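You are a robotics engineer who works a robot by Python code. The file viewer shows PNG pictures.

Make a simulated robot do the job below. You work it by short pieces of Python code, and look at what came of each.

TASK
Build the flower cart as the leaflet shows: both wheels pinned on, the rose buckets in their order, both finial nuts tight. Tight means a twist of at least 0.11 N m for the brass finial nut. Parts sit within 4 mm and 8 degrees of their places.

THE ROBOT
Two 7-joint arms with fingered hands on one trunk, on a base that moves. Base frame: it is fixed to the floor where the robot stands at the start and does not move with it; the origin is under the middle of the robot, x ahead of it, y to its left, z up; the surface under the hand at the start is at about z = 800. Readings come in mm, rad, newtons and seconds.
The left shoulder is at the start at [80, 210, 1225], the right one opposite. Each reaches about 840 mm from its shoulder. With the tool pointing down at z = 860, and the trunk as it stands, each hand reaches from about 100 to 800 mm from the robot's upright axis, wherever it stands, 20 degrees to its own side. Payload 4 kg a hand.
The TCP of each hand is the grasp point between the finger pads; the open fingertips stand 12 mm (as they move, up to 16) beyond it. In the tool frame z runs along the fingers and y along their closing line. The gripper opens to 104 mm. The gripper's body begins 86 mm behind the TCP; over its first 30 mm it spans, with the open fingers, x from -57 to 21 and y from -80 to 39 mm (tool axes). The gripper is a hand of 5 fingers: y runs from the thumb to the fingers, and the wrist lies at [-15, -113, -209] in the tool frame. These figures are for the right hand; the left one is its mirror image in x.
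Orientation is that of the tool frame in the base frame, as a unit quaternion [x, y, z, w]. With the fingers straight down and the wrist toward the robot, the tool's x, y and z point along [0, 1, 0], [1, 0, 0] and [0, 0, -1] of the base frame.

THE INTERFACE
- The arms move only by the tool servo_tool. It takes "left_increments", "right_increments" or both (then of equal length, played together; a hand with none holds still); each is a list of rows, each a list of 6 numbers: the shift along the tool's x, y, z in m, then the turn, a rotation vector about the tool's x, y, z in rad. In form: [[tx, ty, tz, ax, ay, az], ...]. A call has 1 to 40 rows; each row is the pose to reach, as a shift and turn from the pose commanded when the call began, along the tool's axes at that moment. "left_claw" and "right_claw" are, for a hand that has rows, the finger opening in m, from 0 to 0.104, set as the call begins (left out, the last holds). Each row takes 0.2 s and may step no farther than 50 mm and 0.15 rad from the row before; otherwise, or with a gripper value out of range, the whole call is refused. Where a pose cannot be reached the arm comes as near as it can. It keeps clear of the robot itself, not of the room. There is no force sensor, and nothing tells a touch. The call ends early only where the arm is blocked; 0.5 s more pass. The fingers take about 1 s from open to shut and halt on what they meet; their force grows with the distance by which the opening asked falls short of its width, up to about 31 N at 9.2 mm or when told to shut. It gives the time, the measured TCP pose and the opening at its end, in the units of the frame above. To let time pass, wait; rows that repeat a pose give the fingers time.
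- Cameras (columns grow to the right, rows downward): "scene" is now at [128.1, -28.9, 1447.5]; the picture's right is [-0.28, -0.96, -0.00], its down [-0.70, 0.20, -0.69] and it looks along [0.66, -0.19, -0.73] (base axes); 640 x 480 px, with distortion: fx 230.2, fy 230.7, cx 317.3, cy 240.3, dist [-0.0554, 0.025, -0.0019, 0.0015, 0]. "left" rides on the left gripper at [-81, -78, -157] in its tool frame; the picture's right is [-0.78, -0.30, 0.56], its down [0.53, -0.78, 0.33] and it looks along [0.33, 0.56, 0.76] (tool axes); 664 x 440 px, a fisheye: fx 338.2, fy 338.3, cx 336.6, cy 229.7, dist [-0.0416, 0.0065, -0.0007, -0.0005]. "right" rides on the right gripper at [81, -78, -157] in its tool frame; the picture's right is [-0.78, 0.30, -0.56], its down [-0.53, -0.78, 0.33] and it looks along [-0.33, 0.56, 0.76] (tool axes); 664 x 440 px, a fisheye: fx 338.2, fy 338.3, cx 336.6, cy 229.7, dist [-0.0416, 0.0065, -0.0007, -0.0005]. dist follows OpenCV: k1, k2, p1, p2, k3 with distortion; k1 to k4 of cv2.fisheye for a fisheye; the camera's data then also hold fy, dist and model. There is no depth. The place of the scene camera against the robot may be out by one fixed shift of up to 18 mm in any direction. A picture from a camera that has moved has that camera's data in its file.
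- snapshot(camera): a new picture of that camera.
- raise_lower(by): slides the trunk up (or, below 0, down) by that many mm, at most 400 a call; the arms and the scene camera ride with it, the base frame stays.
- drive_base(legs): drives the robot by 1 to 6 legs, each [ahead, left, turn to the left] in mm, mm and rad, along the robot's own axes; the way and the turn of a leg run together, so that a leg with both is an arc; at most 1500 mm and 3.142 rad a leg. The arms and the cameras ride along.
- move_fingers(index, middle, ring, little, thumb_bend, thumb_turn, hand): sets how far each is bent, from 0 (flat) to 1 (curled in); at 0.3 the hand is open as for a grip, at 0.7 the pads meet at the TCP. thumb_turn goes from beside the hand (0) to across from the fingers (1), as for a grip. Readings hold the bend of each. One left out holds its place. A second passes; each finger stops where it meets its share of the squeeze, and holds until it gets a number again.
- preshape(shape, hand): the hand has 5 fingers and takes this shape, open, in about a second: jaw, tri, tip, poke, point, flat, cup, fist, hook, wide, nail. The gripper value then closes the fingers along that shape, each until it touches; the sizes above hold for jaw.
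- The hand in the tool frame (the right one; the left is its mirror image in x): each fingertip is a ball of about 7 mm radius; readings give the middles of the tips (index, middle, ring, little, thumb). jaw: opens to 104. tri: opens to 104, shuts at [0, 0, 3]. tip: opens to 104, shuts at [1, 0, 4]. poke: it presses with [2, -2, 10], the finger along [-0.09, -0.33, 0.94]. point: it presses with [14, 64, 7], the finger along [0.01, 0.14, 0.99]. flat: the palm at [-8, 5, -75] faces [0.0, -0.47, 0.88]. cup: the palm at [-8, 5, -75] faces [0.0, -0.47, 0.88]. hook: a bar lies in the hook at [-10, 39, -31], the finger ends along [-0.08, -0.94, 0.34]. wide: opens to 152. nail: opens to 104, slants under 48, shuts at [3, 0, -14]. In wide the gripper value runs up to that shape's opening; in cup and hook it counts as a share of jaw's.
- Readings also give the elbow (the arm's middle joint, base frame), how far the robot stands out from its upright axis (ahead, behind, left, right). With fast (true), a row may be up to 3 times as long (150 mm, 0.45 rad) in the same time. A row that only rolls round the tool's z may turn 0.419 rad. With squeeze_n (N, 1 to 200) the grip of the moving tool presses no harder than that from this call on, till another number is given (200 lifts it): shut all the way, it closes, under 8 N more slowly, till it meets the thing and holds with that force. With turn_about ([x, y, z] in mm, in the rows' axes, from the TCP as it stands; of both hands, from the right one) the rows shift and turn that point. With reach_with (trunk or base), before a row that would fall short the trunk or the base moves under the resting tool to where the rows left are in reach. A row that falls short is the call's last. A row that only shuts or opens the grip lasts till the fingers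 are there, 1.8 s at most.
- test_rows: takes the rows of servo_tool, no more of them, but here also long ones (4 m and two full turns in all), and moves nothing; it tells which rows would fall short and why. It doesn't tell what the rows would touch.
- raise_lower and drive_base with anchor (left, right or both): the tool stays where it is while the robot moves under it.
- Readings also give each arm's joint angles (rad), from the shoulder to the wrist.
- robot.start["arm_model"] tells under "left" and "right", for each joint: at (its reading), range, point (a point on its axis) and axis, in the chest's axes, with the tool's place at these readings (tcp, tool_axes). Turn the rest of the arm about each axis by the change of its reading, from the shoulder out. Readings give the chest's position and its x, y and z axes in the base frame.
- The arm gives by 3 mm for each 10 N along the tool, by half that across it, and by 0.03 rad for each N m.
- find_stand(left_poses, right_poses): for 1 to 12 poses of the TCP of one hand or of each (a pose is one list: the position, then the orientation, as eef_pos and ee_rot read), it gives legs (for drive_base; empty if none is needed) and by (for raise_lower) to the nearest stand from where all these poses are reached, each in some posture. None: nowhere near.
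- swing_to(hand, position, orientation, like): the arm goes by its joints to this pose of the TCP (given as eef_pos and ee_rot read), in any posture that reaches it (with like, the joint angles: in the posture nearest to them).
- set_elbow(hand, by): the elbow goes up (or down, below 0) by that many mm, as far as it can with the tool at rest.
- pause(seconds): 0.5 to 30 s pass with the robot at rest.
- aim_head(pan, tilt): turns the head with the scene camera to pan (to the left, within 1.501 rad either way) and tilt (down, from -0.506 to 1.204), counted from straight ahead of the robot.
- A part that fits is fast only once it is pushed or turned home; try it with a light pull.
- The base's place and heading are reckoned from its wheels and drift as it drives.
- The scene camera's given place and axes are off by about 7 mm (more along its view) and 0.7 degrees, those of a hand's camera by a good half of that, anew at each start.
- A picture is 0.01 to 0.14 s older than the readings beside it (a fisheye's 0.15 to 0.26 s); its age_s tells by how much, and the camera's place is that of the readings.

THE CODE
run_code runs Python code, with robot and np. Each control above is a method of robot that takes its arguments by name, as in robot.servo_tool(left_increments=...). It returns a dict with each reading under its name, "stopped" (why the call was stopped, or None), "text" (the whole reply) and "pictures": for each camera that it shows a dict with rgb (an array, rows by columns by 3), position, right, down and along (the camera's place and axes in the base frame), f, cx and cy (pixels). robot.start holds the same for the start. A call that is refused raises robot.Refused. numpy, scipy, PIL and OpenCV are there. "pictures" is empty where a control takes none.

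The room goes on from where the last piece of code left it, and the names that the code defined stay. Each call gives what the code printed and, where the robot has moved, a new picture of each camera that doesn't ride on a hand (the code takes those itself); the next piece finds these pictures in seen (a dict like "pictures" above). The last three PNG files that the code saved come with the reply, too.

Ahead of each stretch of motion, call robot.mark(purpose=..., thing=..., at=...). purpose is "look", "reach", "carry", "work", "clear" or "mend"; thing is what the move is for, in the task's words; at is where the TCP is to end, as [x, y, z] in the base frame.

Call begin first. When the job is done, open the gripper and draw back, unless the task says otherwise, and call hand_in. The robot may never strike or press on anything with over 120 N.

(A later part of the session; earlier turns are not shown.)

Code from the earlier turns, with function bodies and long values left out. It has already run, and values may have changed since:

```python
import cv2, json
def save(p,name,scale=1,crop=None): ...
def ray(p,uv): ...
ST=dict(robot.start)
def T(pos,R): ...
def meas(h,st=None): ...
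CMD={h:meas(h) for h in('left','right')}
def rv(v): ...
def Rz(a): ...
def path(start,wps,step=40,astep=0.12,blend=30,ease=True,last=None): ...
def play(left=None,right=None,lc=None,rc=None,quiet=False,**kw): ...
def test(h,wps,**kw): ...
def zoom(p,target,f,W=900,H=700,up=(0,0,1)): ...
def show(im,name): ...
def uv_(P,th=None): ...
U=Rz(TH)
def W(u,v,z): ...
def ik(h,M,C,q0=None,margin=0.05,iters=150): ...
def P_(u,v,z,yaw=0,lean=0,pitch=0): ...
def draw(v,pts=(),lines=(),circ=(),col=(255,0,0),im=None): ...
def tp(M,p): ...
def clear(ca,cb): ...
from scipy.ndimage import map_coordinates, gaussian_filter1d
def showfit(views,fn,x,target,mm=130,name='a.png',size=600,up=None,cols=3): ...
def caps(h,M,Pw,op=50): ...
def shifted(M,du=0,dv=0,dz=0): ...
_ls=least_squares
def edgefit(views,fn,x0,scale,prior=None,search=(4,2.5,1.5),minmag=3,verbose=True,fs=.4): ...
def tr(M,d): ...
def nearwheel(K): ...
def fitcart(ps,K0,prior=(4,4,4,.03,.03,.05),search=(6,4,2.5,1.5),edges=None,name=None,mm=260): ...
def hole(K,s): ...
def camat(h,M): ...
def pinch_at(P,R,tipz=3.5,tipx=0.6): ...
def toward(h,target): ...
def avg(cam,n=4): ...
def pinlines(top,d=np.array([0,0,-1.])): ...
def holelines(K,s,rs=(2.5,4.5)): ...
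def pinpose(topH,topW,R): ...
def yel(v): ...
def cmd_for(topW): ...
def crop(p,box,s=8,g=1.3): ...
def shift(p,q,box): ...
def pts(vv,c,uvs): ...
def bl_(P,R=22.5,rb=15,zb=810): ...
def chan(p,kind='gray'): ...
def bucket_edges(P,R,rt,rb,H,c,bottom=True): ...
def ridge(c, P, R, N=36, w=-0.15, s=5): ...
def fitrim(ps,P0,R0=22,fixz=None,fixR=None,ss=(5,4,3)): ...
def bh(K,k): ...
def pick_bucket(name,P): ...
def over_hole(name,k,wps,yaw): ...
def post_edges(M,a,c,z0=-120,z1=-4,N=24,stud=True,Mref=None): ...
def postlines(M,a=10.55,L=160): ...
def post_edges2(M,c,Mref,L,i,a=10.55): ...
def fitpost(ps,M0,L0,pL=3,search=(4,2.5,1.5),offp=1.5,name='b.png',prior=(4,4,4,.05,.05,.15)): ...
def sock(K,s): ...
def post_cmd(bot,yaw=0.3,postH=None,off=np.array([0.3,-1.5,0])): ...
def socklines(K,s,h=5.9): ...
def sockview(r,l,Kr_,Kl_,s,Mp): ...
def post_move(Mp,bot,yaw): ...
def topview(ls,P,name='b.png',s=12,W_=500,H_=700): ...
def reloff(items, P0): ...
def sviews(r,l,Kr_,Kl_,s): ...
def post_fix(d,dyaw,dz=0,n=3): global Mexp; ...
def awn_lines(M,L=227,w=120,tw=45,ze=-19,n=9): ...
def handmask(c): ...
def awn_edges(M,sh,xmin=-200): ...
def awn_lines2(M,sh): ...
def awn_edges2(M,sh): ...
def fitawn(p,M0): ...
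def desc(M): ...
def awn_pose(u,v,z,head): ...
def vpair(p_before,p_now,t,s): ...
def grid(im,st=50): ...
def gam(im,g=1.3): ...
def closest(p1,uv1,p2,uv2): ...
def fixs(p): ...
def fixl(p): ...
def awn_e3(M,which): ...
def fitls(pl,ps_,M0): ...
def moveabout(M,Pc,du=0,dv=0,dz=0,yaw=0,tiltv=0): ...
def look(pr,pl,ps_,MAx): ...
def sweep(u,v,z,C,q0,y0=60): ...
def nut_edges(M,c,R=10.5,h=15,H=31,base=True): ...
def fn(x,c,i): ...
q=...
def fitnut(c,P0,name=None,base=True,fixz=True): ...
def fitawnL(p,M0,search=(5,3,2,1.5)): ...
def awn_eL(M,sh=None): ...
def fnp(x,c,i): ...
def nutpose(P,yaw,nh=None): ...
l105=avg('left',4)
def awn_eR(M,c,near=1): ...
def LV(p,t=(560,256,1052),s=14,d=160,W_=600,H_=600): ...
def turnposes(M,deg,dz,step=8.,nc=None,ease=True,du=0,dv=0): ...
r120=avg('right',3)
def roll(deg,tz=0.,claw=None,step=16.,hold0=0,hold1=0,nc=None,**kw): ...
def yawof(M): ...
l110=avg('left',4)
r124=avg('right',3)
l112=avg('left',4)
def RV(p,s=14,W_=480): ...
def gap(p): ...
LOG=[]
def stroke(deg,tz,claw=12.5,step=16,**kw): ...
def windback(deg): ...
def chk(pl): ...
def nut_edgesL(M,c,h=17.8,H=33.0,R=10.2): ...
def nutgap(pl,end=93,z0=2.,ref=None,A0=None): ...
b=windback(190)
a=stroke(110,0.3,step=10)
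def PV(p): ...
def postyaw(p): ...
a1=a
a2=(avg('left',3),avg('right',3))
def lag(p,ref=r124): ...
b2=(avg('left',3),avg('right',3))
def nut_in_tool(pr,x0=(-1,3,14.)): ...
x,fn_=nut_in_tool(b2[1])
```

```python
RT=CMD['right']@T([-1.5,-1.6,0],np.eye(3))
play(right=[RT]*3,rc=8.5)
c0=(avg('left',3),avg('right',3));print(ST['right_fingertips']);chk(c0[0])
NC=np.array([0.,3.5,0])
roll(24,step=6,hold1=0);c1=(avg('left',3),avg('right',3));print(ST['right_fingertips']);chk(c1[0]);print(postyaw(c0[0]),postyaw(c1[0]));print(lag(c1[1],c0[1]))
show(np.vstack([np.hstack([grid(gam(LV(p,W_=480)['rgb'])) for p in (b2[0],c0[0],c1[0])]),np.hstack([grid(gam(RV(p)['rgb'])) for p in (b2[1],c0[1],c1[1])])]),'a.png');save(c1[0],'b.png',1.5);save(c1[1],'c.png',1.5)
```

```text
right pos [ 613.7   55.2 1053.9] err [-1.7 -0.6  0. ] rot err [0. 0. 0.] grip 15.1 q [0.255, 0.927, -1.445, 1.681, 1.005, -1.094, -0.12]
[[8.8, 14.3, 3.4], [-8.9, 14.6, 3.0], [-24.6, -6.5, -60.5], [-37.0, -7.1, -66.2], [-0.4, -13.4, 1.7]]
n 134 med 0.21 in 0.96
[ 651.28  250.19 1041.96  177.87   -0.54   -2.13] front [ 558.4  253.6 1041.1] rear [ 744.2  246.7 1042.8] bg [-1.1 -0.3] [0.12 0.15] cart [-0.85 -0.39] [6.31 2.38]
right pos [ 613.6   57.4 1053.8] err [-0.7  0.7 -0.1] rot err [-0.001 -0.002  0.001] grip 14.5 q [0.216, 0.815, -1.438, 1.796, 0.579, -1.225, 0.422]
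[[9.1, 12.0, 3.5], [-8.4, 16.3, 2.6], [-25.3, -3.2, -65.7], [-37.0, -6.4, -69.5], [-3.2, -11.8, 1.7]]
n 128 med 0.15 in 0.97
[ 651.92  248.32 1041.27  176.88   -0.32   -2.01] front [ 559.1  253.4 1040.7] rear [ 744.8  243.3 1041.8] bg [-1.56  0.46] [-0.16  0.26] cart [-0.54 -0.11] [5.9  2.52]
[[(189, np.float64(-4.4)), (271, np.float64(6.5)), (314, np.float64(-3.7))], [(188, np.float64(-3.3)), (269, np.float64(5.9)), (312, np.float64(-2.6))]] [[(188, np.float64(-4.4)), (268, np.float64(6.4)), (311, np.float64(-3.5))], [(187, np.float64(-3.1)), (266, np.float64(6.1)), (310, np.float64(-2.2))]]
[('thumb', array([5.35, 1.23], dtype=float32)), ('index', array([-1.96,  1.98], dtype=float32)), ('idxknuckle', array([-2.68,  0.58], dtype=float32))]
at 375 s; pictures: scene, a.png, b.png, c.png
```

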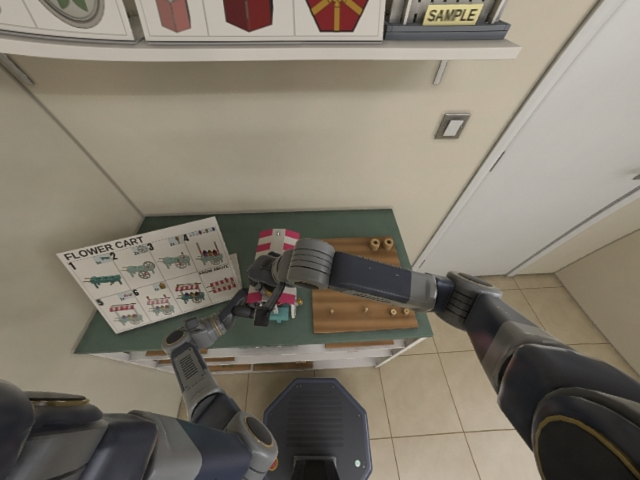

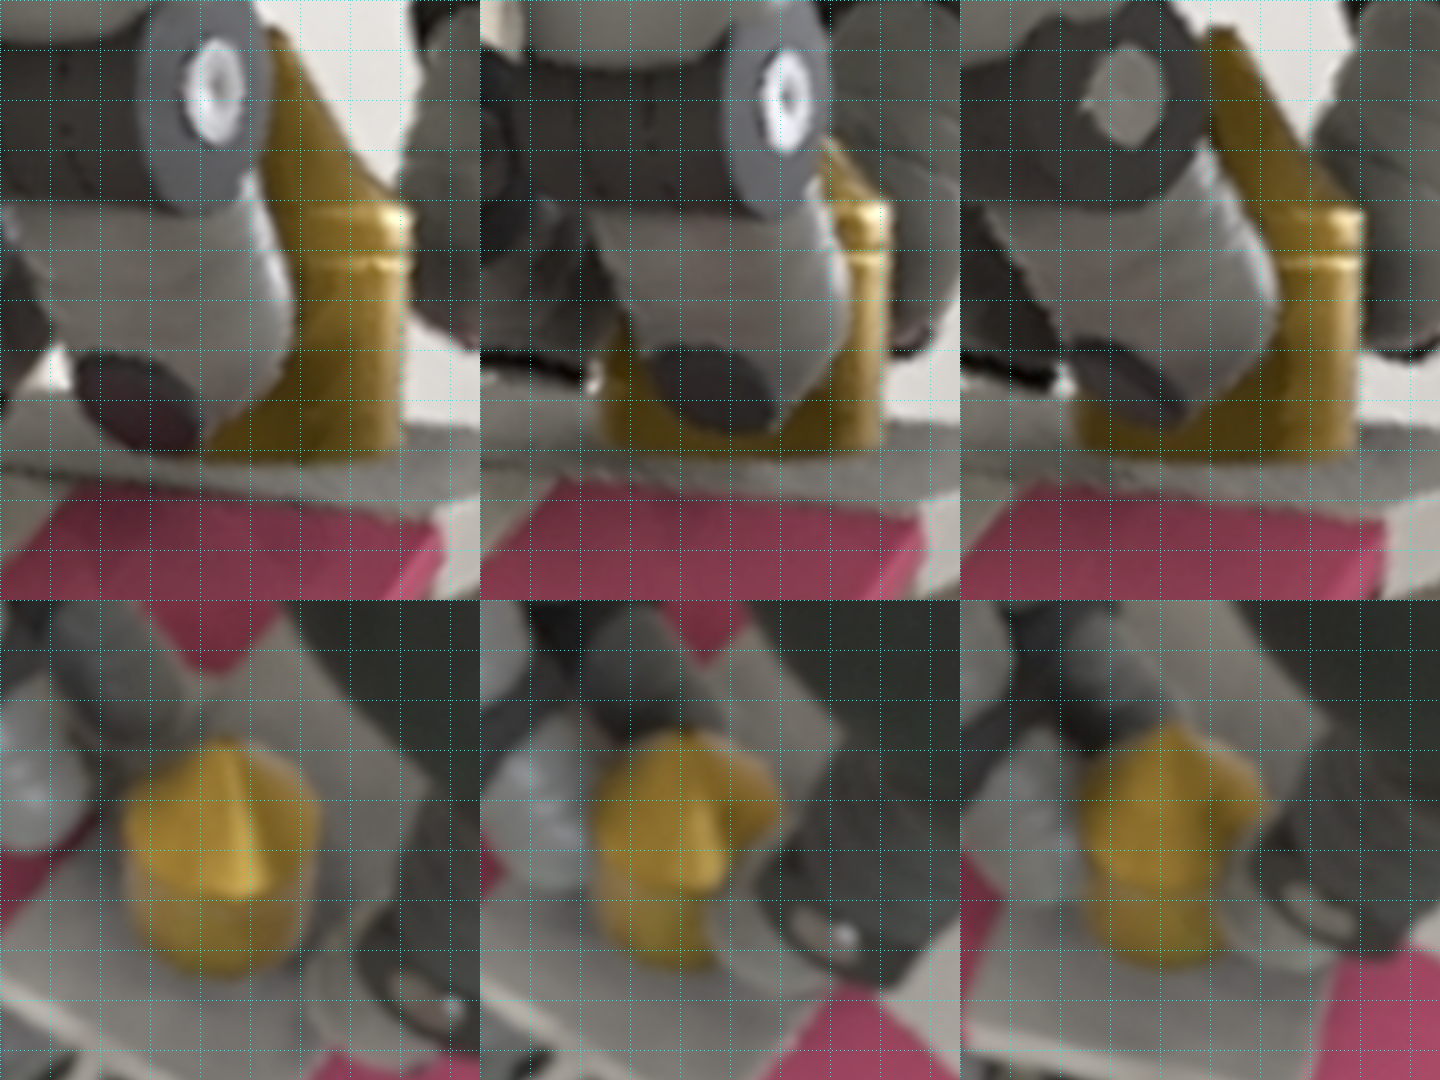

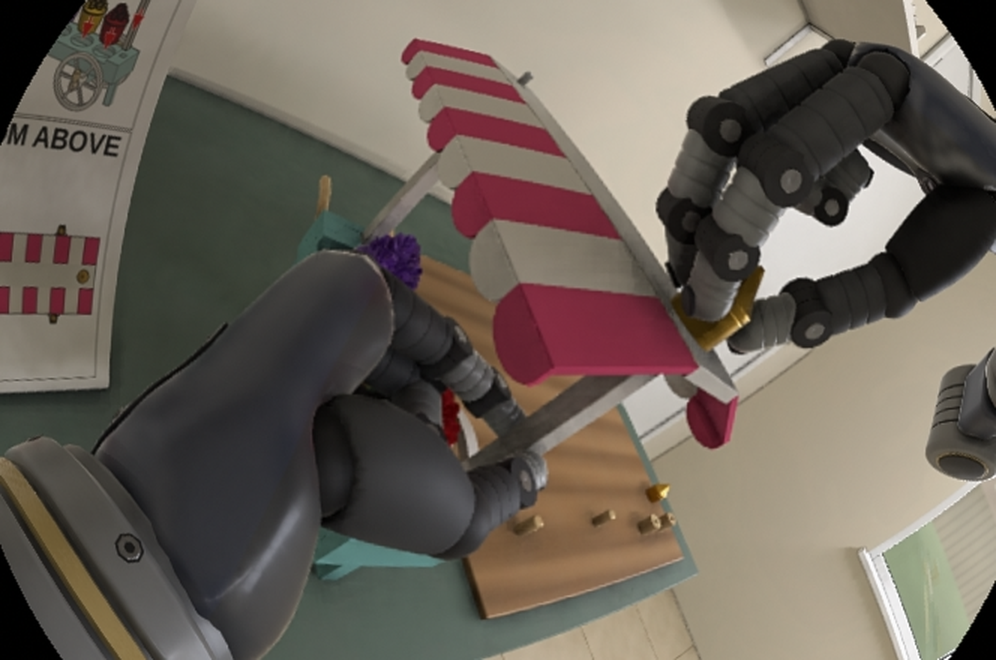

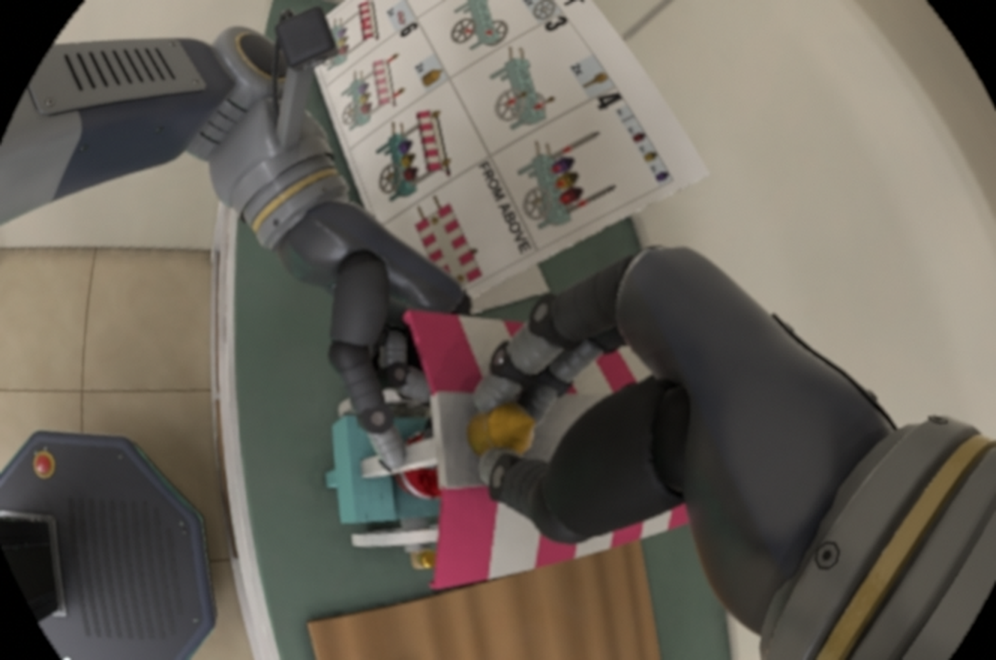

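```python
def camrot(p,q,mask):
    """small rotation (table axes, rad) of the camera between two pictures, from static background"""
    a=cv2.GaussianBlur(p['rgb'].mean(2).astype(np.float32),(0,0),1);b=cv2.GaussianBlur(q['rgb'].mean(2).astype(np.float32),(0,0),1)
    pts=cv2.goodFeaturesToTrack(a,300,0.01,6,mask=mask.astype(np.uint8))
    A8,B8=[np.clip(x*(a.mean()/x.mean()),0,255).astype(np.uint8) for x in (a,b)]
    p2,ok,er=cv2.calcOpticalFlowPyrLK(A8,B8,pts,None,winSize=(19,19),maxLevel=2,criteria=(3,50,0.001))
    P,Q=pts[ok[:,0]==1,0].astype(float),p2[ok[:,0]==1,0].astype(float)
    d1=np.array([ray(p,x) for x in P]);d2=np.array([ray(p,x) for x in Q])
    return P,d1,d2
def fitrot(p,q,mask,depth):
    P,d1,d2=camrot(p,q,mask);D=np.array([depth(p,d) for d in d1])
    def res(x):
        X=d1*D[:,None]-U@x[3:];X=X@rv(U@x[:3]);X/=np.linalg.norm(X,axis=1,keepdims=True);return np.r_[((X-d2)*338).ravel(),x[3:]*0.1]
    s=_ls(res,np.zeros(6),loss='cauchy',f_scale=0.1,x_scale=[.001]*3+[1]*3);return (s.x[:3]*1000).round(2),s.x[3:].round(2),len(P),np.median(np.abs(res(s.x))).round(3)
def roomdepth(p,d):
    o=uv_(np.array(p['position']));e=U.T@d;ts=[]
    # leaflet, table, floor, wall
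    n=np.cross(np.array([801-658,428-385,260.]),np.array([545-658,760-385,0.]));t=n@(np.array([658,385,805.])-o)/(n@e)
    if t>0:
        X=o+t*e
        if 805<X[2]<1065 and 385<X[1]<810: ts.append(t)
    if e[2]<0:
        t=(803-o[2])/e[2];X=o+t*e
        if 503<X[0]<1000 and -230<X[1]<830: ts.append(t)
        ts.append(-o[2]/e[2])
    if e[0]>0: ts.append((1010-o[0])/e[0])
    return min(ts+[2500])
mL=np.zeros((440,664),np.uint8);mL[15:255,10:110]=1;mL[15:110,110:175]=1;mL[335:405,330:470]=1;mL[320:430,560:600]=1
print('left cam turn (mrad about u,v,z), shift',fitrot(c0[0],c1[0],mL,roomdepth))
print('earlier',fitrot(b[0],a1[0],mL,roomdepth),fitrot(b[0],a2[0],mL,roomdepth),fitrot(a2[0],b2[0],mL,roomdepth))
roll(20,step=6,hold1=0);c2=(avg('left',3),avg('right',3));print(ST['right_fingertips']);chk(c2[0]);print(postyaw(c2[0]));print(lag(c2[1],c0[1]))
print('left cam turn',fitrot(c0[0],c2[0],mL,roomdepth))
show(np.vstack([np.hstack([grid(gam(LV(p,W_=480)['rgb'])) for p in (c0[0],c1[0],c2[0])]),np.hstack([grid(gam(RV(p)['rgb'])) for p in (c0[1],c1[1],c2[1])])]),'a.png');save(c2[0],'b.png',1.5);save(c2[1],'c.png',1.5)
```

```text
left cam turn (mrad about u,v,z), shift (array([-0.29, -2.15, -1.  ]), array([-0.13,  0.07,  0.08]), 130, np.float64(0.021))
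earlier (array([0.92, 0.17, 0.06]), array([-0.03, -0.86,  0.28]), 136, np.float64(0.031)) (array([ 0.77, -0.8 , -0.73]), array([ 0.03, -1.4 ,  0.18]), 136, np.float64(0.032)) (array([0.12, 1.34, 0.69]), array([ 0.1 ,  0.67, -0.11]), 126, np.float64(0.023))
right pos [ 613.2   61.4 1054.2] err [-0.6  3.6  0.3] rot err [ 0.007 -0.     0.004] grip 14.5 q [0.103, 0.745, -1.4, 1.817, 0.304, -1.414, 0.808]
[[9.1, 12.0, 3.5], [-9.4, 14.1, 3.1], [-25.3, -3.2, -65.7], [-37.0, -6.4, -69.5], [0.4, -12.5, 1.6]]
n 66 med 0.31 in 0.7
Traceback (most recent call last):
  File "code210", line 31, in <module>
    roll(20,step=6,hold1=0);c2=(avg('left',3),avg('right',3));print(ST['right_fingertips']);chk(c2[0]);print(postyaw(c2[0]));print(lag(c2[1],c0[1]))
                                                                                            ~~~^^^^^^^
  File "code202", line 3, in chk
    print(desc(A_),'front',uv_(tp(A_,[93,0,0])).round(1),'rear',uv_(tp(A_,[-93,0,0])).round(1),'bg',shift(l105,pl,(10,20,120,250))[0],shift(l105,pl,(335,335,400,400))[0],'cart',shift(l105,pl,(205,355,262,392))[0],shift(l105,pl,(195,110,245,165))[0])
                                                                                                                                                                                                                     ~~~~~~~~~~~~~~~~~~~~~~~~~~~~~~~~^^^
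TypeError: 'NoneType' object is not subscriptable
at 376 s; pictures: scene
```

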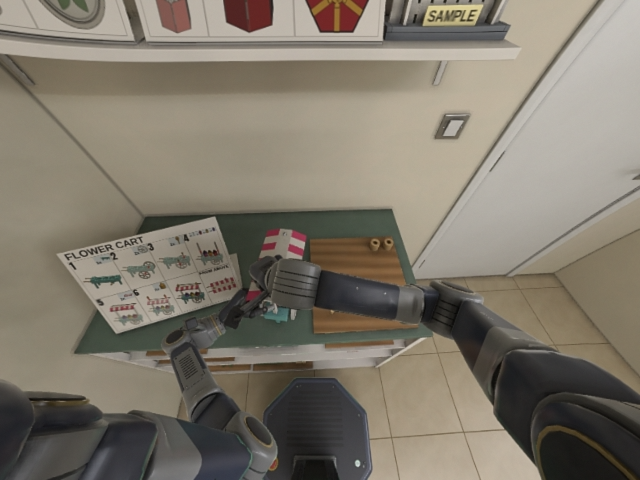

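```python
print(postyaw(c2[0]));print(lag(c2[1],c0[1]))
print('left cam turn',fitrot(c0[0],c2[0],mL,roomdepth))
show(np.vstack([np.hstack([grid(gam(LV(p,W_=480)['rgb'])) for p in (c0[0],c1[0],c2[0])]),np.hstack([grid(gam(RV(p)['rgb'])) for p in (c0[1],c1[1],c2[1])])]),'a.png');save(c2[0],'b.png',1.5);save(c2[1],'c.png',1.5)
q=dict(l105);q['rgb']=c2[0]['rgb']
for h0 in (174,171,168):
    A0=awn_pose(558.5+93*np.cos(np.radians(h0-180)),253+93*np.sin(np.radians(h0-180)),1041,h0)
    A_=fitawnL(q,A0,search=(8,6,4,2.5,1.5));print(desc(A_),uv_(tp(A_,[93,0,0])).round(1),uv_(tp(A_,[-93,0,0])).round(1))
```

```text
[[(185, np.float64(-3.4)), (260, np.float64(4.8)), (312, np.float64(-2.7))], [(184, np.float64(-2.7)), (259, np.float64(5.2)), (312, np.float64(-1.6))]]
Traceback (most recent call last):
  File "code211", line 1, in <module>
    print(postyaw(c2[0]));print(lag(c2[1],c0[1]))
                                ~~~^^^^^^^^^^^^^
  File "code207", line 5, in lag
    return [(nm,shift(ref,p,box)[0]) for nm,box in (('thumb',(312,298,350,335)),('index',(315,235,350,280)),('idxknuckle',(350,195,385,235)))]
                ~~~~~~~~~~~~~~~~^^^
TypeError: 'NoneType' object is not subscriptable
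at 376 s; pictures: none, as the robot has not moved
```

```python
print('left cam turn',fitrot(c0[0],c2[0],mL,roomdepth))
show(np.vstack([np.hstack([grid(gam(LV(p,W_=480)['rgb'])) for p in (c0[0],c1[0],c2[0])]),np.hstack([grid(gam(RV(p)['rgb'])) for p in (c0[1],c1[1],c2[1])])]),'a.png');save(c2[0],'b.png',1.5);save(c2[1],'c.png',1.5)
q=dict(l105);q['rgb']=c2[0]['rgb']
for h0 in (174,171,168):
    A0=awn_pose(558.5+93*np.cos(np.radians(h0-180)),253+93*np.sin(np.radians(h0-180)),1041,h0)
    A_=fitawnL(q,A0,search=(8,6,4,2.5,1.5));print(desc(A_),uv_(tp(A_,[93,0,0])).round(1),uv_(tp(A_,[-93,0,0])).round(1))
```

```text
left cam turn (array([-1.41, -2.16, -1.93]), array([0.14, 0.98, 0.77]), 130, np.float64(0.043))
n 125 med 0.14 in 0.98
[ 651.02  237.95 1040.77  170.88   -0.11   -2.65] [ 559.2  252.7 1040.6] [ 742.8  223.2 1040.9]
n 125 med 0.14 in 0.98
[ 651.    237.96 1040.77  170.87   -0.11   -2.65] [ 559.2  252.7 1040.6] [ 742.8  223.2 1040.9]
n 125 med 0.14 in 0.98
[ 650.98  237.97 1040.77  170.86   -0.11   -2.66] [ 559.2  252.7 1040.6] [ 742.8  223.2 1040.9]
at 376 s; pictures: a.png, b.png, c.png
```

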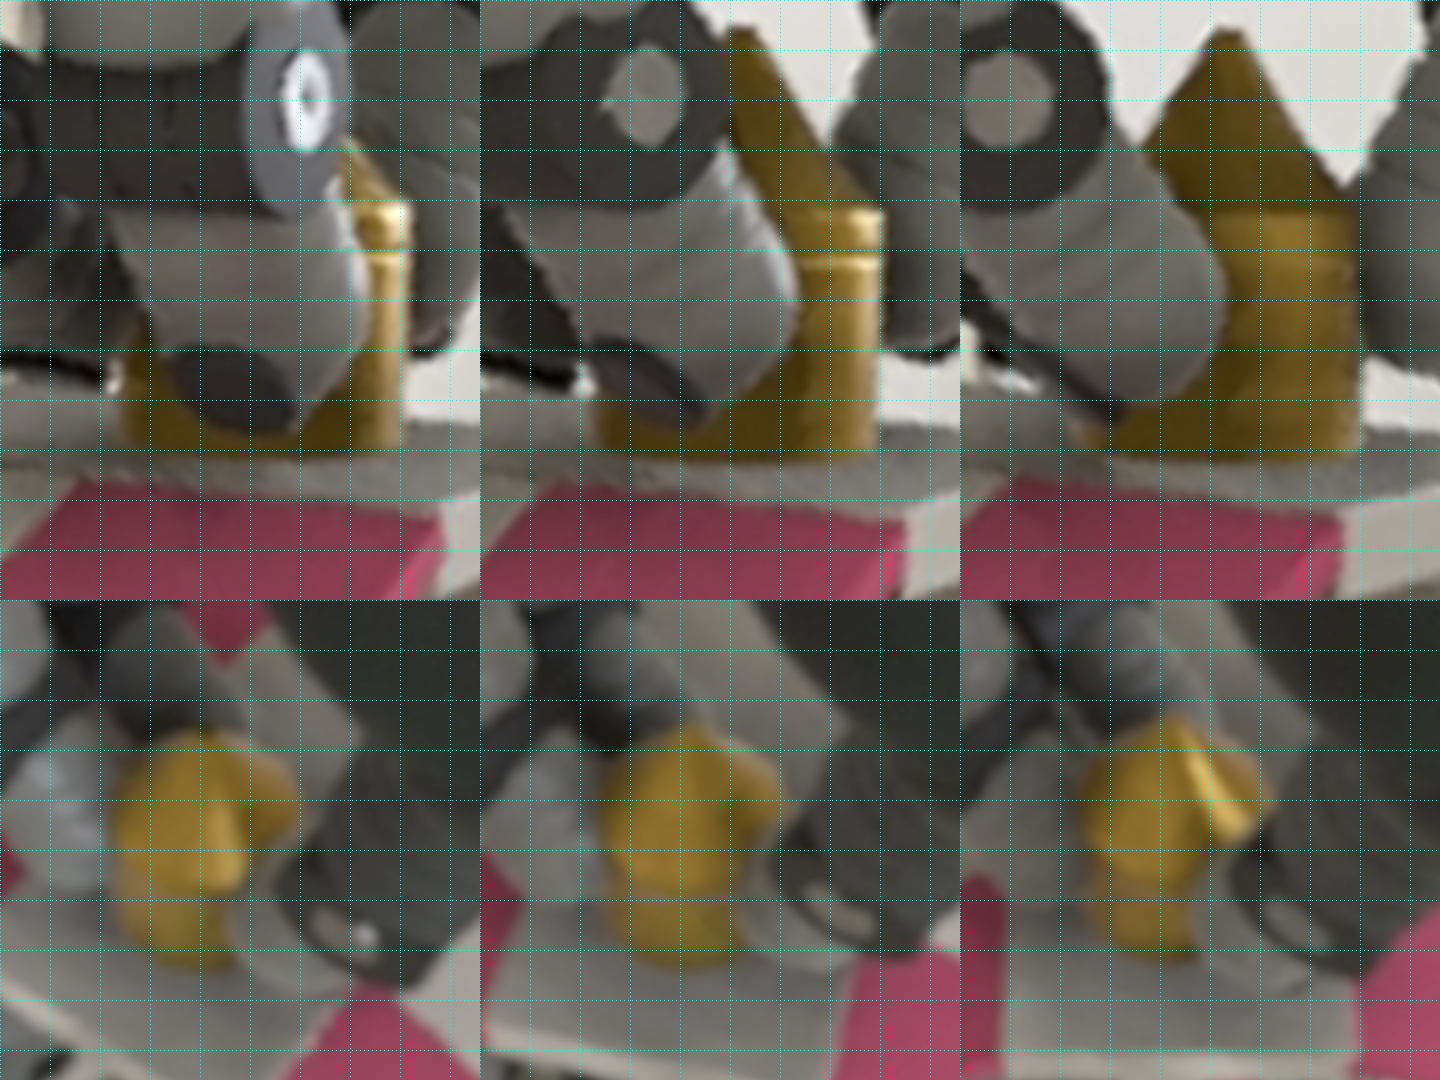

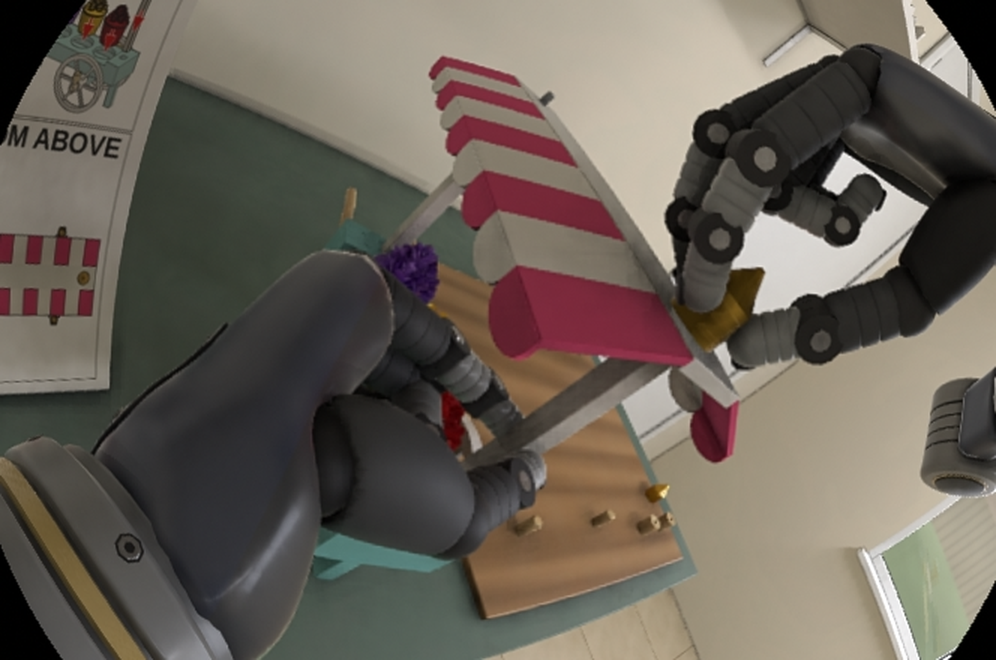

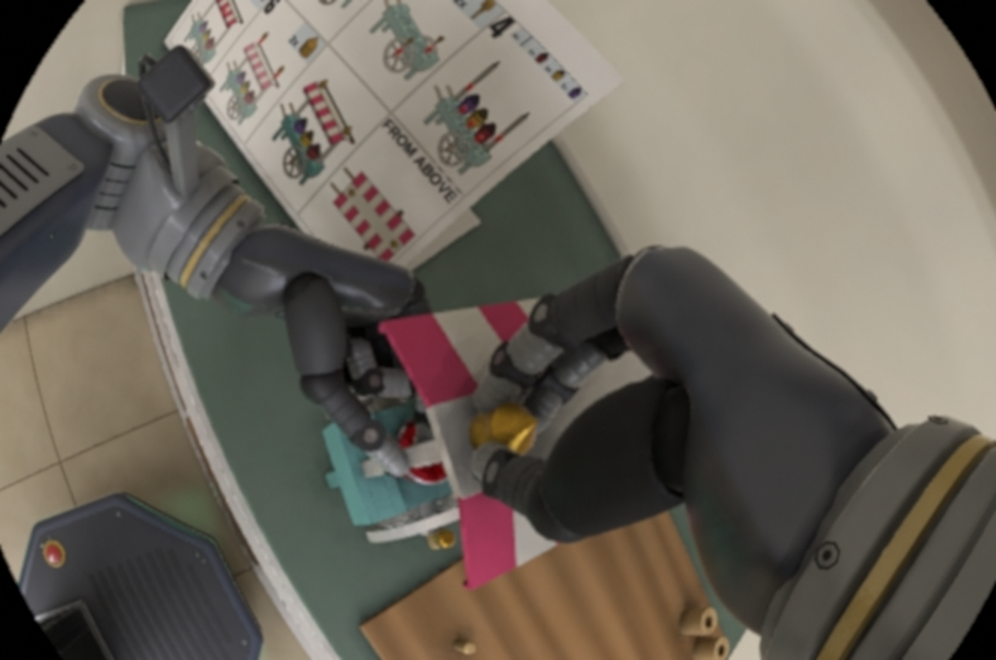

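```python
robot.mark(purpose='clear',thing='finial nut',at=list(map(float,CMD['right'][:3,3]+[0,0,50])))
play(right=[CMD['right']]*2,rc=34)
c3=(avg('left',3),avg('right',3))
mR=np.zeros((440,664),np.uint8);mR[10:150,140:420]=1;mR[200:430,15:100]=1;mR[330:430,100:200]=1;mR[380:430,230:480]=1
print('right cam turn on release',fitrot(c2[1],c3[1],mR,roomdepth))
print('left cam turn on release',fitrot(c2[0],c3[0],mL,roomdepth))
q=dict(l105);q['rgb']=c3[0]['rgb'];AL2=fitawnL(q,A_,search=(8,6,4,2.5,1.5));print(desc(AL2),uv_(tp(AL2,[93,0,0])).round(1),uv_(tp(AL2,[-93,0,0])).round(1))
print(nutgap(c3[0],z0=-.3,A0=AL2),postyaw(c3[0]))
save(c3[0],'b.png',1.5);save(c3[1],'c.png',1.5)
show(np.hstack([grid(gam(LV(p,W_=480)['rgb'])) for p in (b[0],c3[0])]),'a.png')
```

```text
right pos [ 613.3   58.6 1053.9] err [-0.5  0.8  0. ] rot err [0.005 0.004 0.001] grip 34.8 q [0.099, 0.747, -1.398, 1.819, 0.302, -1.419, 0.813]
right cam turn on release (array([-0.92, -0.35, -5.53]), array([0.34, 0.17, 0.52]), 235, np.float64(0.036))
left cam turn on release (array([1.17, 0.83, 1.02]), array([-0.3 , -0.63, -0.68]), 130, np.float64(0.02))
n 125 med 0.16 in 1.0
[ 651.29  244.78 1040.83  174.58   -0.57   -2.2 ] [ 558.7  253.6 1039.9] [ 743.9  236.  1041.8]
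(np.float64(0.11), np.float64(0.61), np.float64(1039.9), np.float64(253.5)) [[(185, np.float64(-3.9)), (264, np.float64(5.7)), (311, np.float64(-3.3))], [(184, np.float64(-3.0)), (262, np.float64(6.0)), (311, np.float64(-2.1))]]
at 378 s; pictures: scene, b.png, c.png, a.png
```

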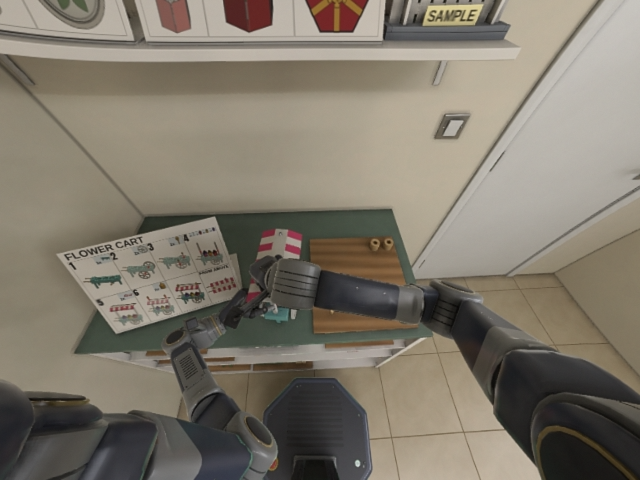

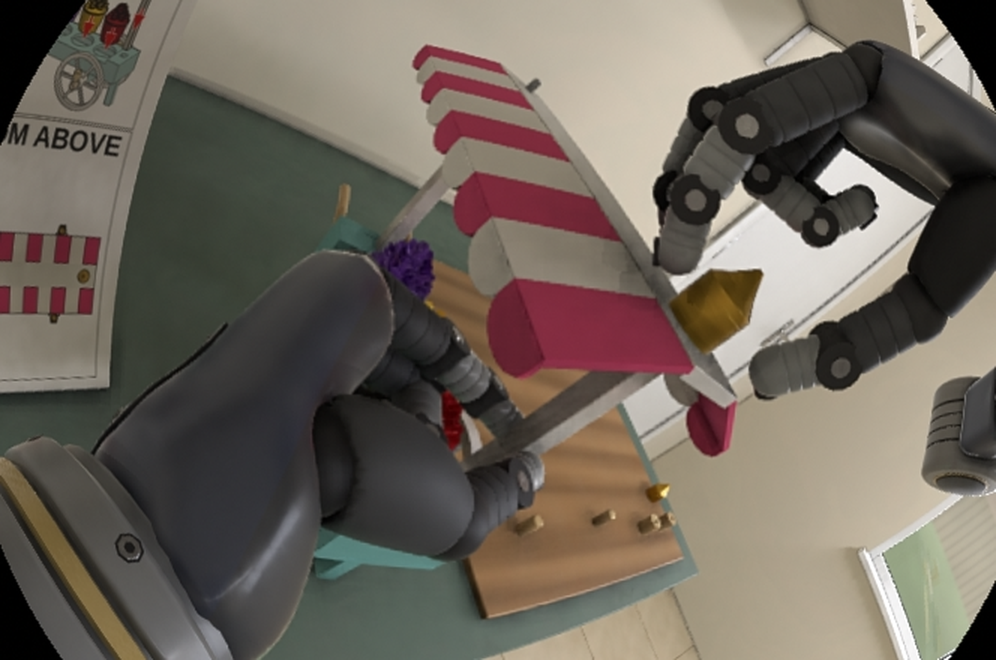

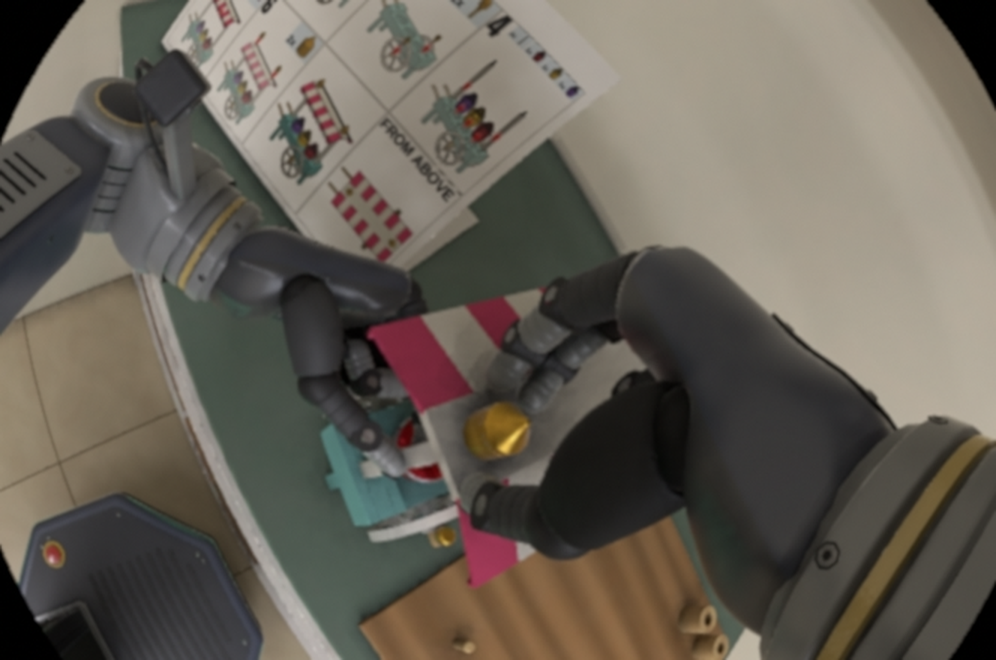

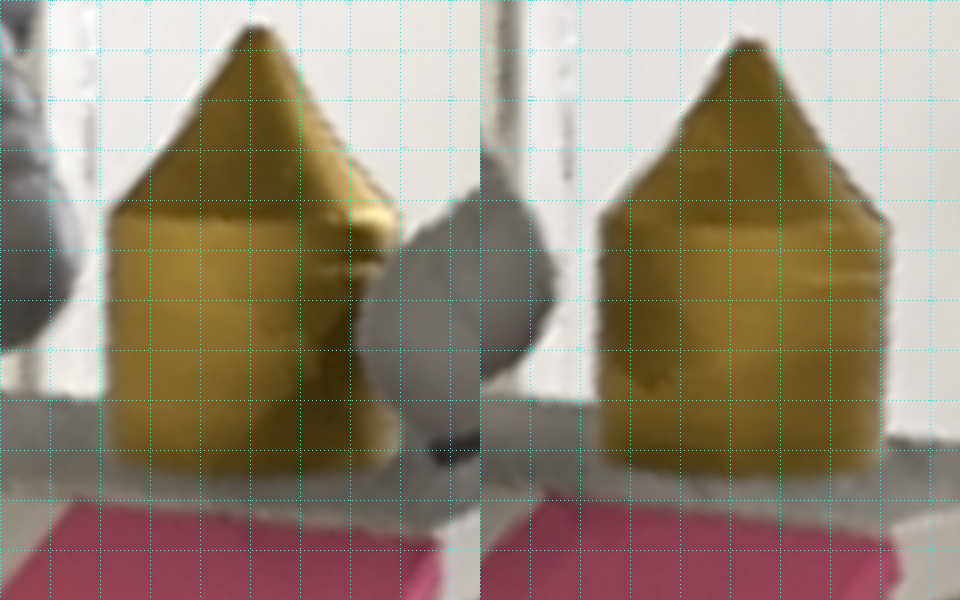

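```python
RN=P_(615,-184.5,866,90)
wps=[shifted(CMD['right'],0,0,55),P_(585,130,1085,55),P_(612,-165,945,88),RN]
print(test('right',wps+[shifted(RN,0,0,-42)]))
robot.mark(purpose='reach',thing='second finial nut',at=list(map(float,W(615,-184.5,824))))
pr_=path(CMD['right'],wps,step=40,blend=35)
LT=shifted(CMD['left'],0,2.4,-0.6)
pl_=[CMD['left']]*3+path(CMD['left'],[LT],step=0.6,ease=False)
play(left=pl_,right=pr_+[RN],rc=34)
r130=avg('right',4); l120=avg('left',4); sc130=avg('scene',6)
N0=fitnut(r130,W(615.5,-182.4,810),'a.png');print(uv_(N0),tp(np.linalg.inv(meas('right')),N0))
AL2=fitawnL(l120,AL2,search=(8,6,4,2.5,1.5));print(desc(AL2),uv_(tp(AL2,[93,0,0])).round(1),uv_(tp(AL2,[-93,0,0])).round(1))
save(r130,'b.png',1.5);save(l120,'c.png',1.5)
```

```text
every row is in reach
right fingertips at the last pose, as now bent (base frame): [[524.0, -344.0, 820.0], [539.0, -349.0, 820.0], [546.0, -383.0, 880.0], [557.0, -389.0, 887.0], [516.0, -393.0, 821.0]]
left pos [619.4  66.9 960.4] err [ 1.5  1.5 -2.4] rot err [-0.002 -0.005 -0.001] grip 11.0 q [1.464, -0.239, -0.572, 1.311, 1.234, -1.655, -0.583]
right pos [ 524.7 -369.   865.8] err [ 0.1  1.2 -0.2] rot err [ 0.     0.002 -0.   ] grip 34.8 q [1.077, 0.848, -1.525, 0.871, 1.623, -1.321, -1.925]
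n 51 med 0.17 in 0.88
[ 615.85  -181.634  810.   ] [-1.268  1.756 55.797]
n 126 med 0.13 in 0.98
[ 648.67  251.18 1040.47  174.38   -0.55   -1.14] [ 556.1  260.3 1039.6] [ 741.2  242.1 1041.4]
at 383 s; pictures: scene, a.png, b.png, c.png
```

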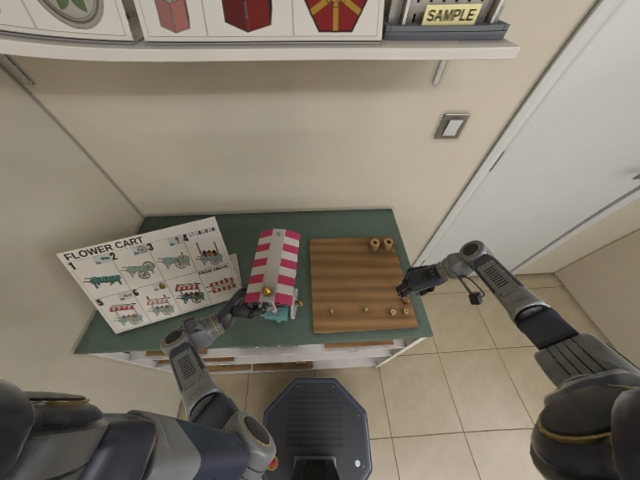

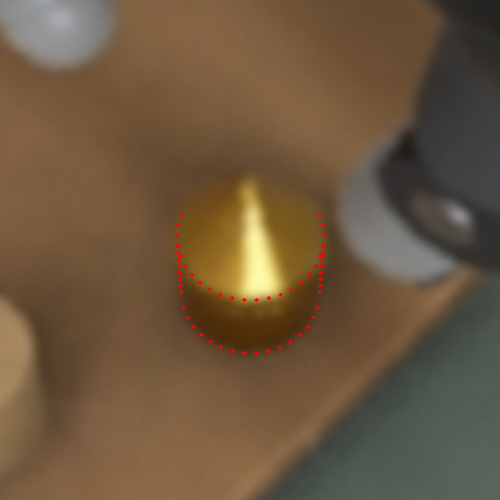

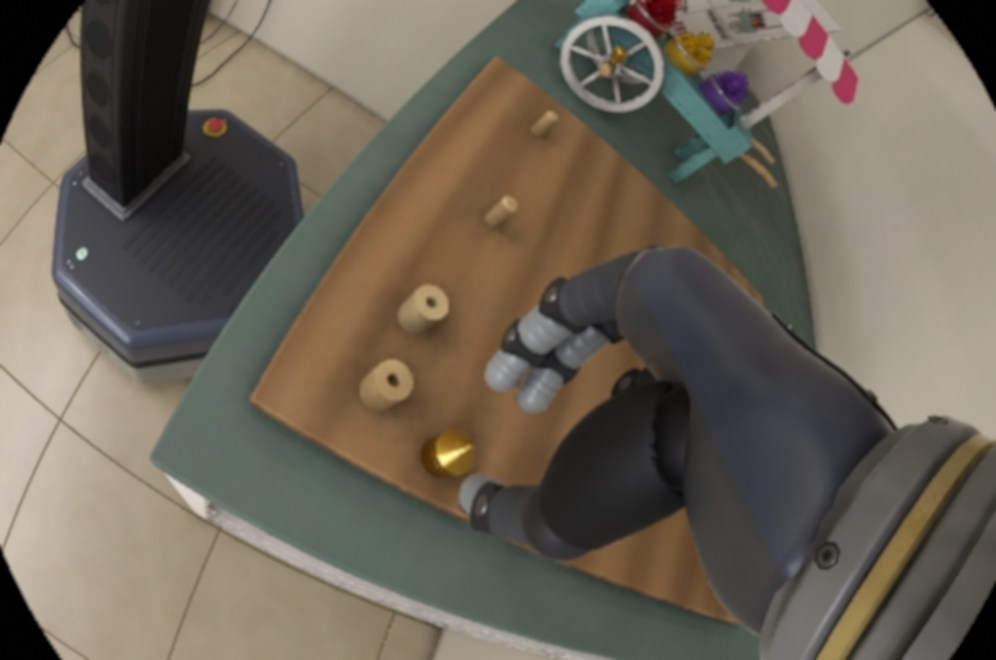

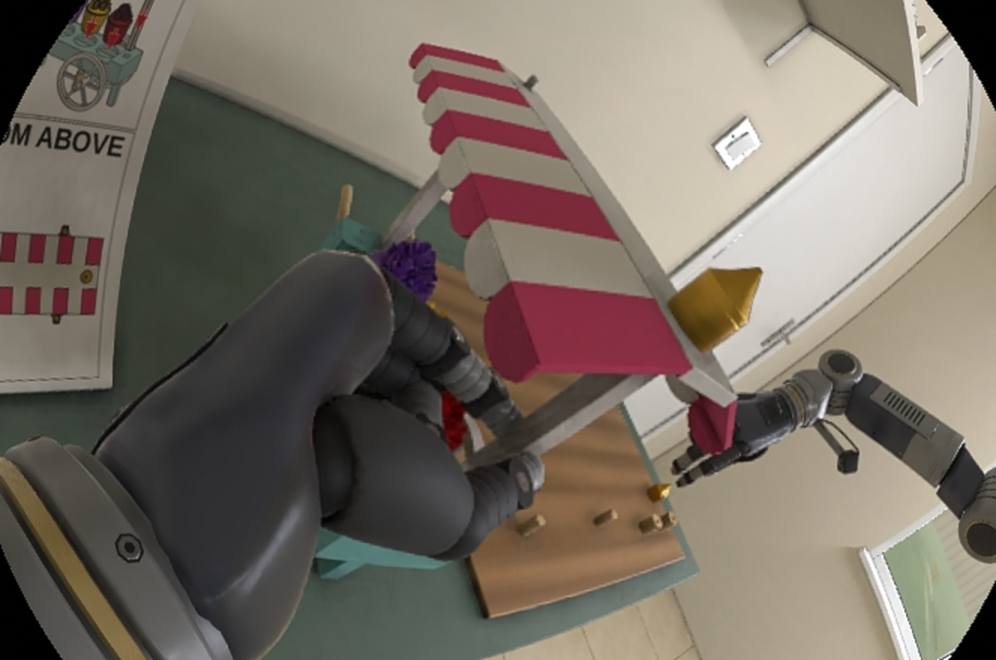

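```python
RT=shifted(CMD['right'],0.6,-0.7,-41.2)
play(right=path(CMD['right'],[RT],step=14,last=4)+[RT],quiet=True)
play(right=[RT]*3,rc=11)
r131=avg('right',3)
print(ST['right_fingertips']);x,fn_=nut_in_tool(r131,(-1,3,14.7));print(x)
show(grid(gam(RV(r131)['rgb'])),'a.png')
def rearpost(p,top):
    q=dict(l105);q['rgb']=p['rgb']
    def fn(x,c,i):
        M=T(W(top[0],top[1]+x[0],1035),U@Rz(np.radians(top[2]))@rv([x[1],0,0]));return post_edges(M,10.5,c,z0=-125,z1=-62,stud=False)
    x,_=edgefit([q],fn,[0,0],[1,.01],search=(5,3,2,1.5));return x,q,fn
ims=[]
for p,top in ((l105,(745.4,255.3,-0.4)),(c3[0],(743.9,236,-5.4)),(l120,(742.5,239.5,-5.5))):
    x,q,fn=rearpost(p,top);print(x[0].round(2),np.degrees(x[1]).round(2))
    v=zoom(q,W(744,245,970),1500,W=400,H=800);ims.append(draw(v,lines=[e[0] for e in fn(x,q,0)],col=(0,255,255)))
show(np.hstack(ims),'b.png')
```

```text
right pos [ 524.9 -371.1  824.1] err [-0.1 -0.1 -0.7] rot err [ 0.     0.002 -0.   ] grip 17.0 q [0.97, 0.805, -1.475, 0.672, 1.639, -1.279, -2.056]
[[7.9, 14.0, 2.8], [-10.2, 15.2, 2.6], [-24.8, -7.1, -63.2], [-35.7, -7.1, -69.7], [0.1, -13.1, 2.1]]
n 43 med 0.26 in 0.72
[-1.099  4.657]
n 63 med 0.21 in 0.92
1.87 0.65
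n 62 med 0.11 in 0.82
2.2 0.52
n 58 med 0.2 in 0.86
1.66 -0.9
at 386 s; pictures: scene, a.png, b.png
```

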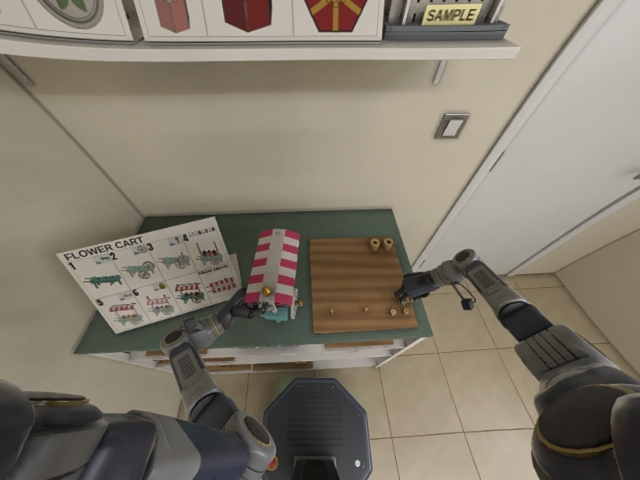

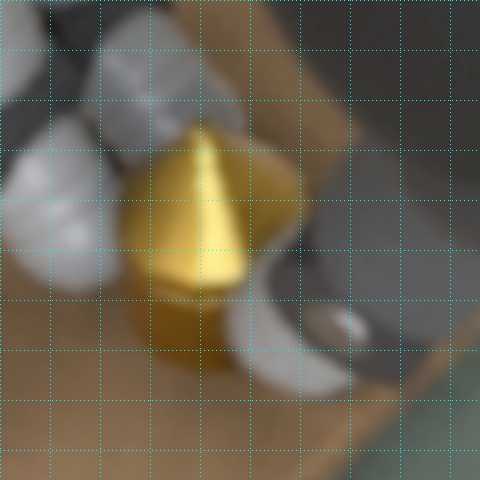

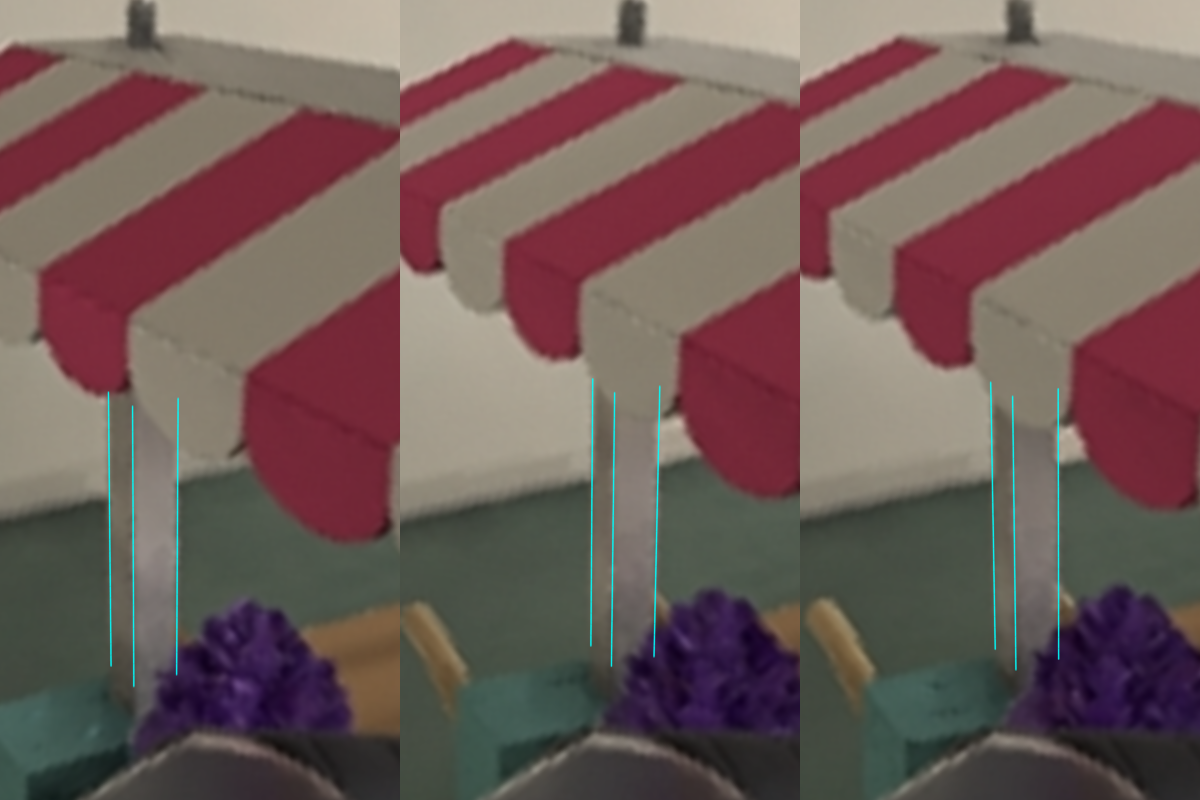

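```python
NH=np.array([-1.5,3.2,14.7])
q=np.array([-0.117,0.812,-0.695,1.29,0.939,-1.438,-0.738])
CH=T(np.array(ST['chest position'],float),np.array(ST['chest axes'],float).T)
for y in (90,100,110,120,130,100,60,20,0,-20,-40,-50,-60,-70):
    M=nutpose(W(748,237,1040),y);q,e,Pw=ik('right',M,CH,q,margin=0.02,iters=40)
    q2,e2,P2=ik('left',CMD['left'],CH,ST['left_joint angles'],iters=20)
    print(y,q.round(2),round(e[0]),round(e[1],3),'elb',uv_(Pw[3]).round(),'wr',uv_(Pw[5]).round(),'cam',uv_(tp(M,[81,-78,-157])).round(),clear(caps('left',CMD['left'],P2,10),caps('right',M,Pw,18)))
RT=nutpose(W(748,237,1057),105)
wps=[shifted(CMD['right'],0,0,60),P_(680,-30,1030,95),P_(740,150,1088,102),RT]
print(test('right',wps))
print(test('right',wps+[nutpose(W(748,237,1040),y) for y in (105,115,60,0,-30,-45,-55)]))
```

```text
90 [-0.16  1.03 -0.66  0.78  1.11 -1.33 -1.04] 0 0.0 elb [ 517.  -48. 1215.] wr [ 761.  120. 1264.] cam [ 666.  156. 1212.] (np.float64(157.80350963317812), 'f1', 'f2')
100 [-0.2   1.11 -0.69  0.61  1.22 -1.39 -1.26] 0 0.0 elb [ 529.  -37. 1237.] wr [ 782.  124. 1264.] cam [ 681.  143. 1212.] (np.float64(154.615733916553), 'f1', 'f2')
110 [-0.26  1.21 -0.71  0.4   1.3  -1.45 -1.5 ] 0 0.0 elb [ 540.  -17. 1263.] wr [ 801.  132. 1264.] cam [ 698.  132. 1212.] (np.float64(151.7144656711802), 'f1', 'f2')
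120 [-0.38  1.35 -0.68  0.05  1.32 -1.51 -1.79] 0 0.001 elb [ 545.   21. 1302.] wr [ 817.  142. 1264.] cam [ 717.  125. 1212.] (np.float64(149.20366460008134), 'f1', 'f2')
130 [-0.4   1.35 -0.68  0.05  1.28 -1.58 -1.93] 12 0.032 elb [ 544.   24. 1304.] wr [ 815.  149. 1268.] cam [ 737.  122. 1212.] (np.float64(147.17755694933754), 'f1', 'f2')
100 [-0.19  1.11 -0.72  0.61  1.24 -1.38 -1.26] 0 0.0 elb [ 530.  -39. 1238.] wr [ 782.  124. 1264.] cam [ 681.  143. 1212.] (np.float64(154.615733916553), 'f1', 'f2')
60 [-0.05  0.91 -0.83  1.11  0.83 -1.15 -0.32] 0 0.0 elb [ 497.  -77. 1188.] wr [ 701.  129. 1264.] cam [ 636.  208. 1212.] (np.float64(157.54545054383607), 'f2', 'th2')
20 [-0.16  0.84 -0.86  1.24  0.26 -1.28  0.6 ] 0 0.0 elb [ 484.  -55. 1175.] wr [ 643.  184. 1264.] cam [ 643.  287. 1212.] (np.float64(144.80856917675618), 'f2', 'th2')
0 [-0.28  0.87 -0.83  1.17  0.08 -1.44  0.98] 0 0.0 elb [ 487.  -27. 1181.] wr [ 631.  224. 1264.] cam [ 667.  320. 1212.] (np.float64(142.5183955511281), 'f2', 'th2')
-20 [-0.42  0.94 -0.76  1.01 -0.03 -1.59  1.3 ] 0 0.0 elb [ 490.    9. 1195.] wr [ 634.  264. 1264.] cam [ 700.  342. 1212.] (np.float64(143.6222767322685), 'f2', 'th2')
-40 [-0.57  1.04 -0.66  0.76 -0.09 -1.71  1.59] 0 0.0 elb [ 490.   51. 1217.] wr [ 650.  302. 1264.] cam [ 739.  352. 1212.] (np.float64(146.74902534472412), 'f1', 'th2')
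-50 [-0.65  1.1  -0.58  0.59 -0.13 -1.74  1.72] 0 0.0 elb [ 489.   74. 1234.] wr [ 663.  318. 1264.] cam [ 759.  352. 1212.] (np.float64(149.2211369298303), 'f1', 'th2')
-60 [-0.72  1.2  -0.5   0.37 -0.15 -1.73  1.86] 0 0.0 elb [ 487.   99. 1259.] wr [ 678.  331. 1264.] cam [ 779.  349. 1212.] (np.float64(152.35721334671413), 'f1', 'th2')
-70 [-0.79  1.35 -0.45  0.05 -0.14 -1.67  2.02] 2 0.005 elb [ 486.  125. 1299.] wr [ 693.  340. 1264.] cam [ 798.  342. 1212.] (np.float64(156.0304373658195), 'f1', 'th2')
every row is in reach
right fingertips at the last pose, as now bent (base frame): [[775.0, 0.0, 1069.0], [793.0, 0.0, 1069.0], [807.0, -23.0, 1135.0], [818.0, -24.0, 1141.0], [781.0, -28.0, 1070.0]]
every row is in reach
right fingertips at the last pose, as now bent (base frame): [[796.0, -19.0, 1052.0], [779.0, -25.0, 1052.0], [758.0, -8.0, 1118.0], [748.0, -12.0, 1124.0], [781.0, 4.0, 1053.0]]
at 386 s; pictures: scene
```

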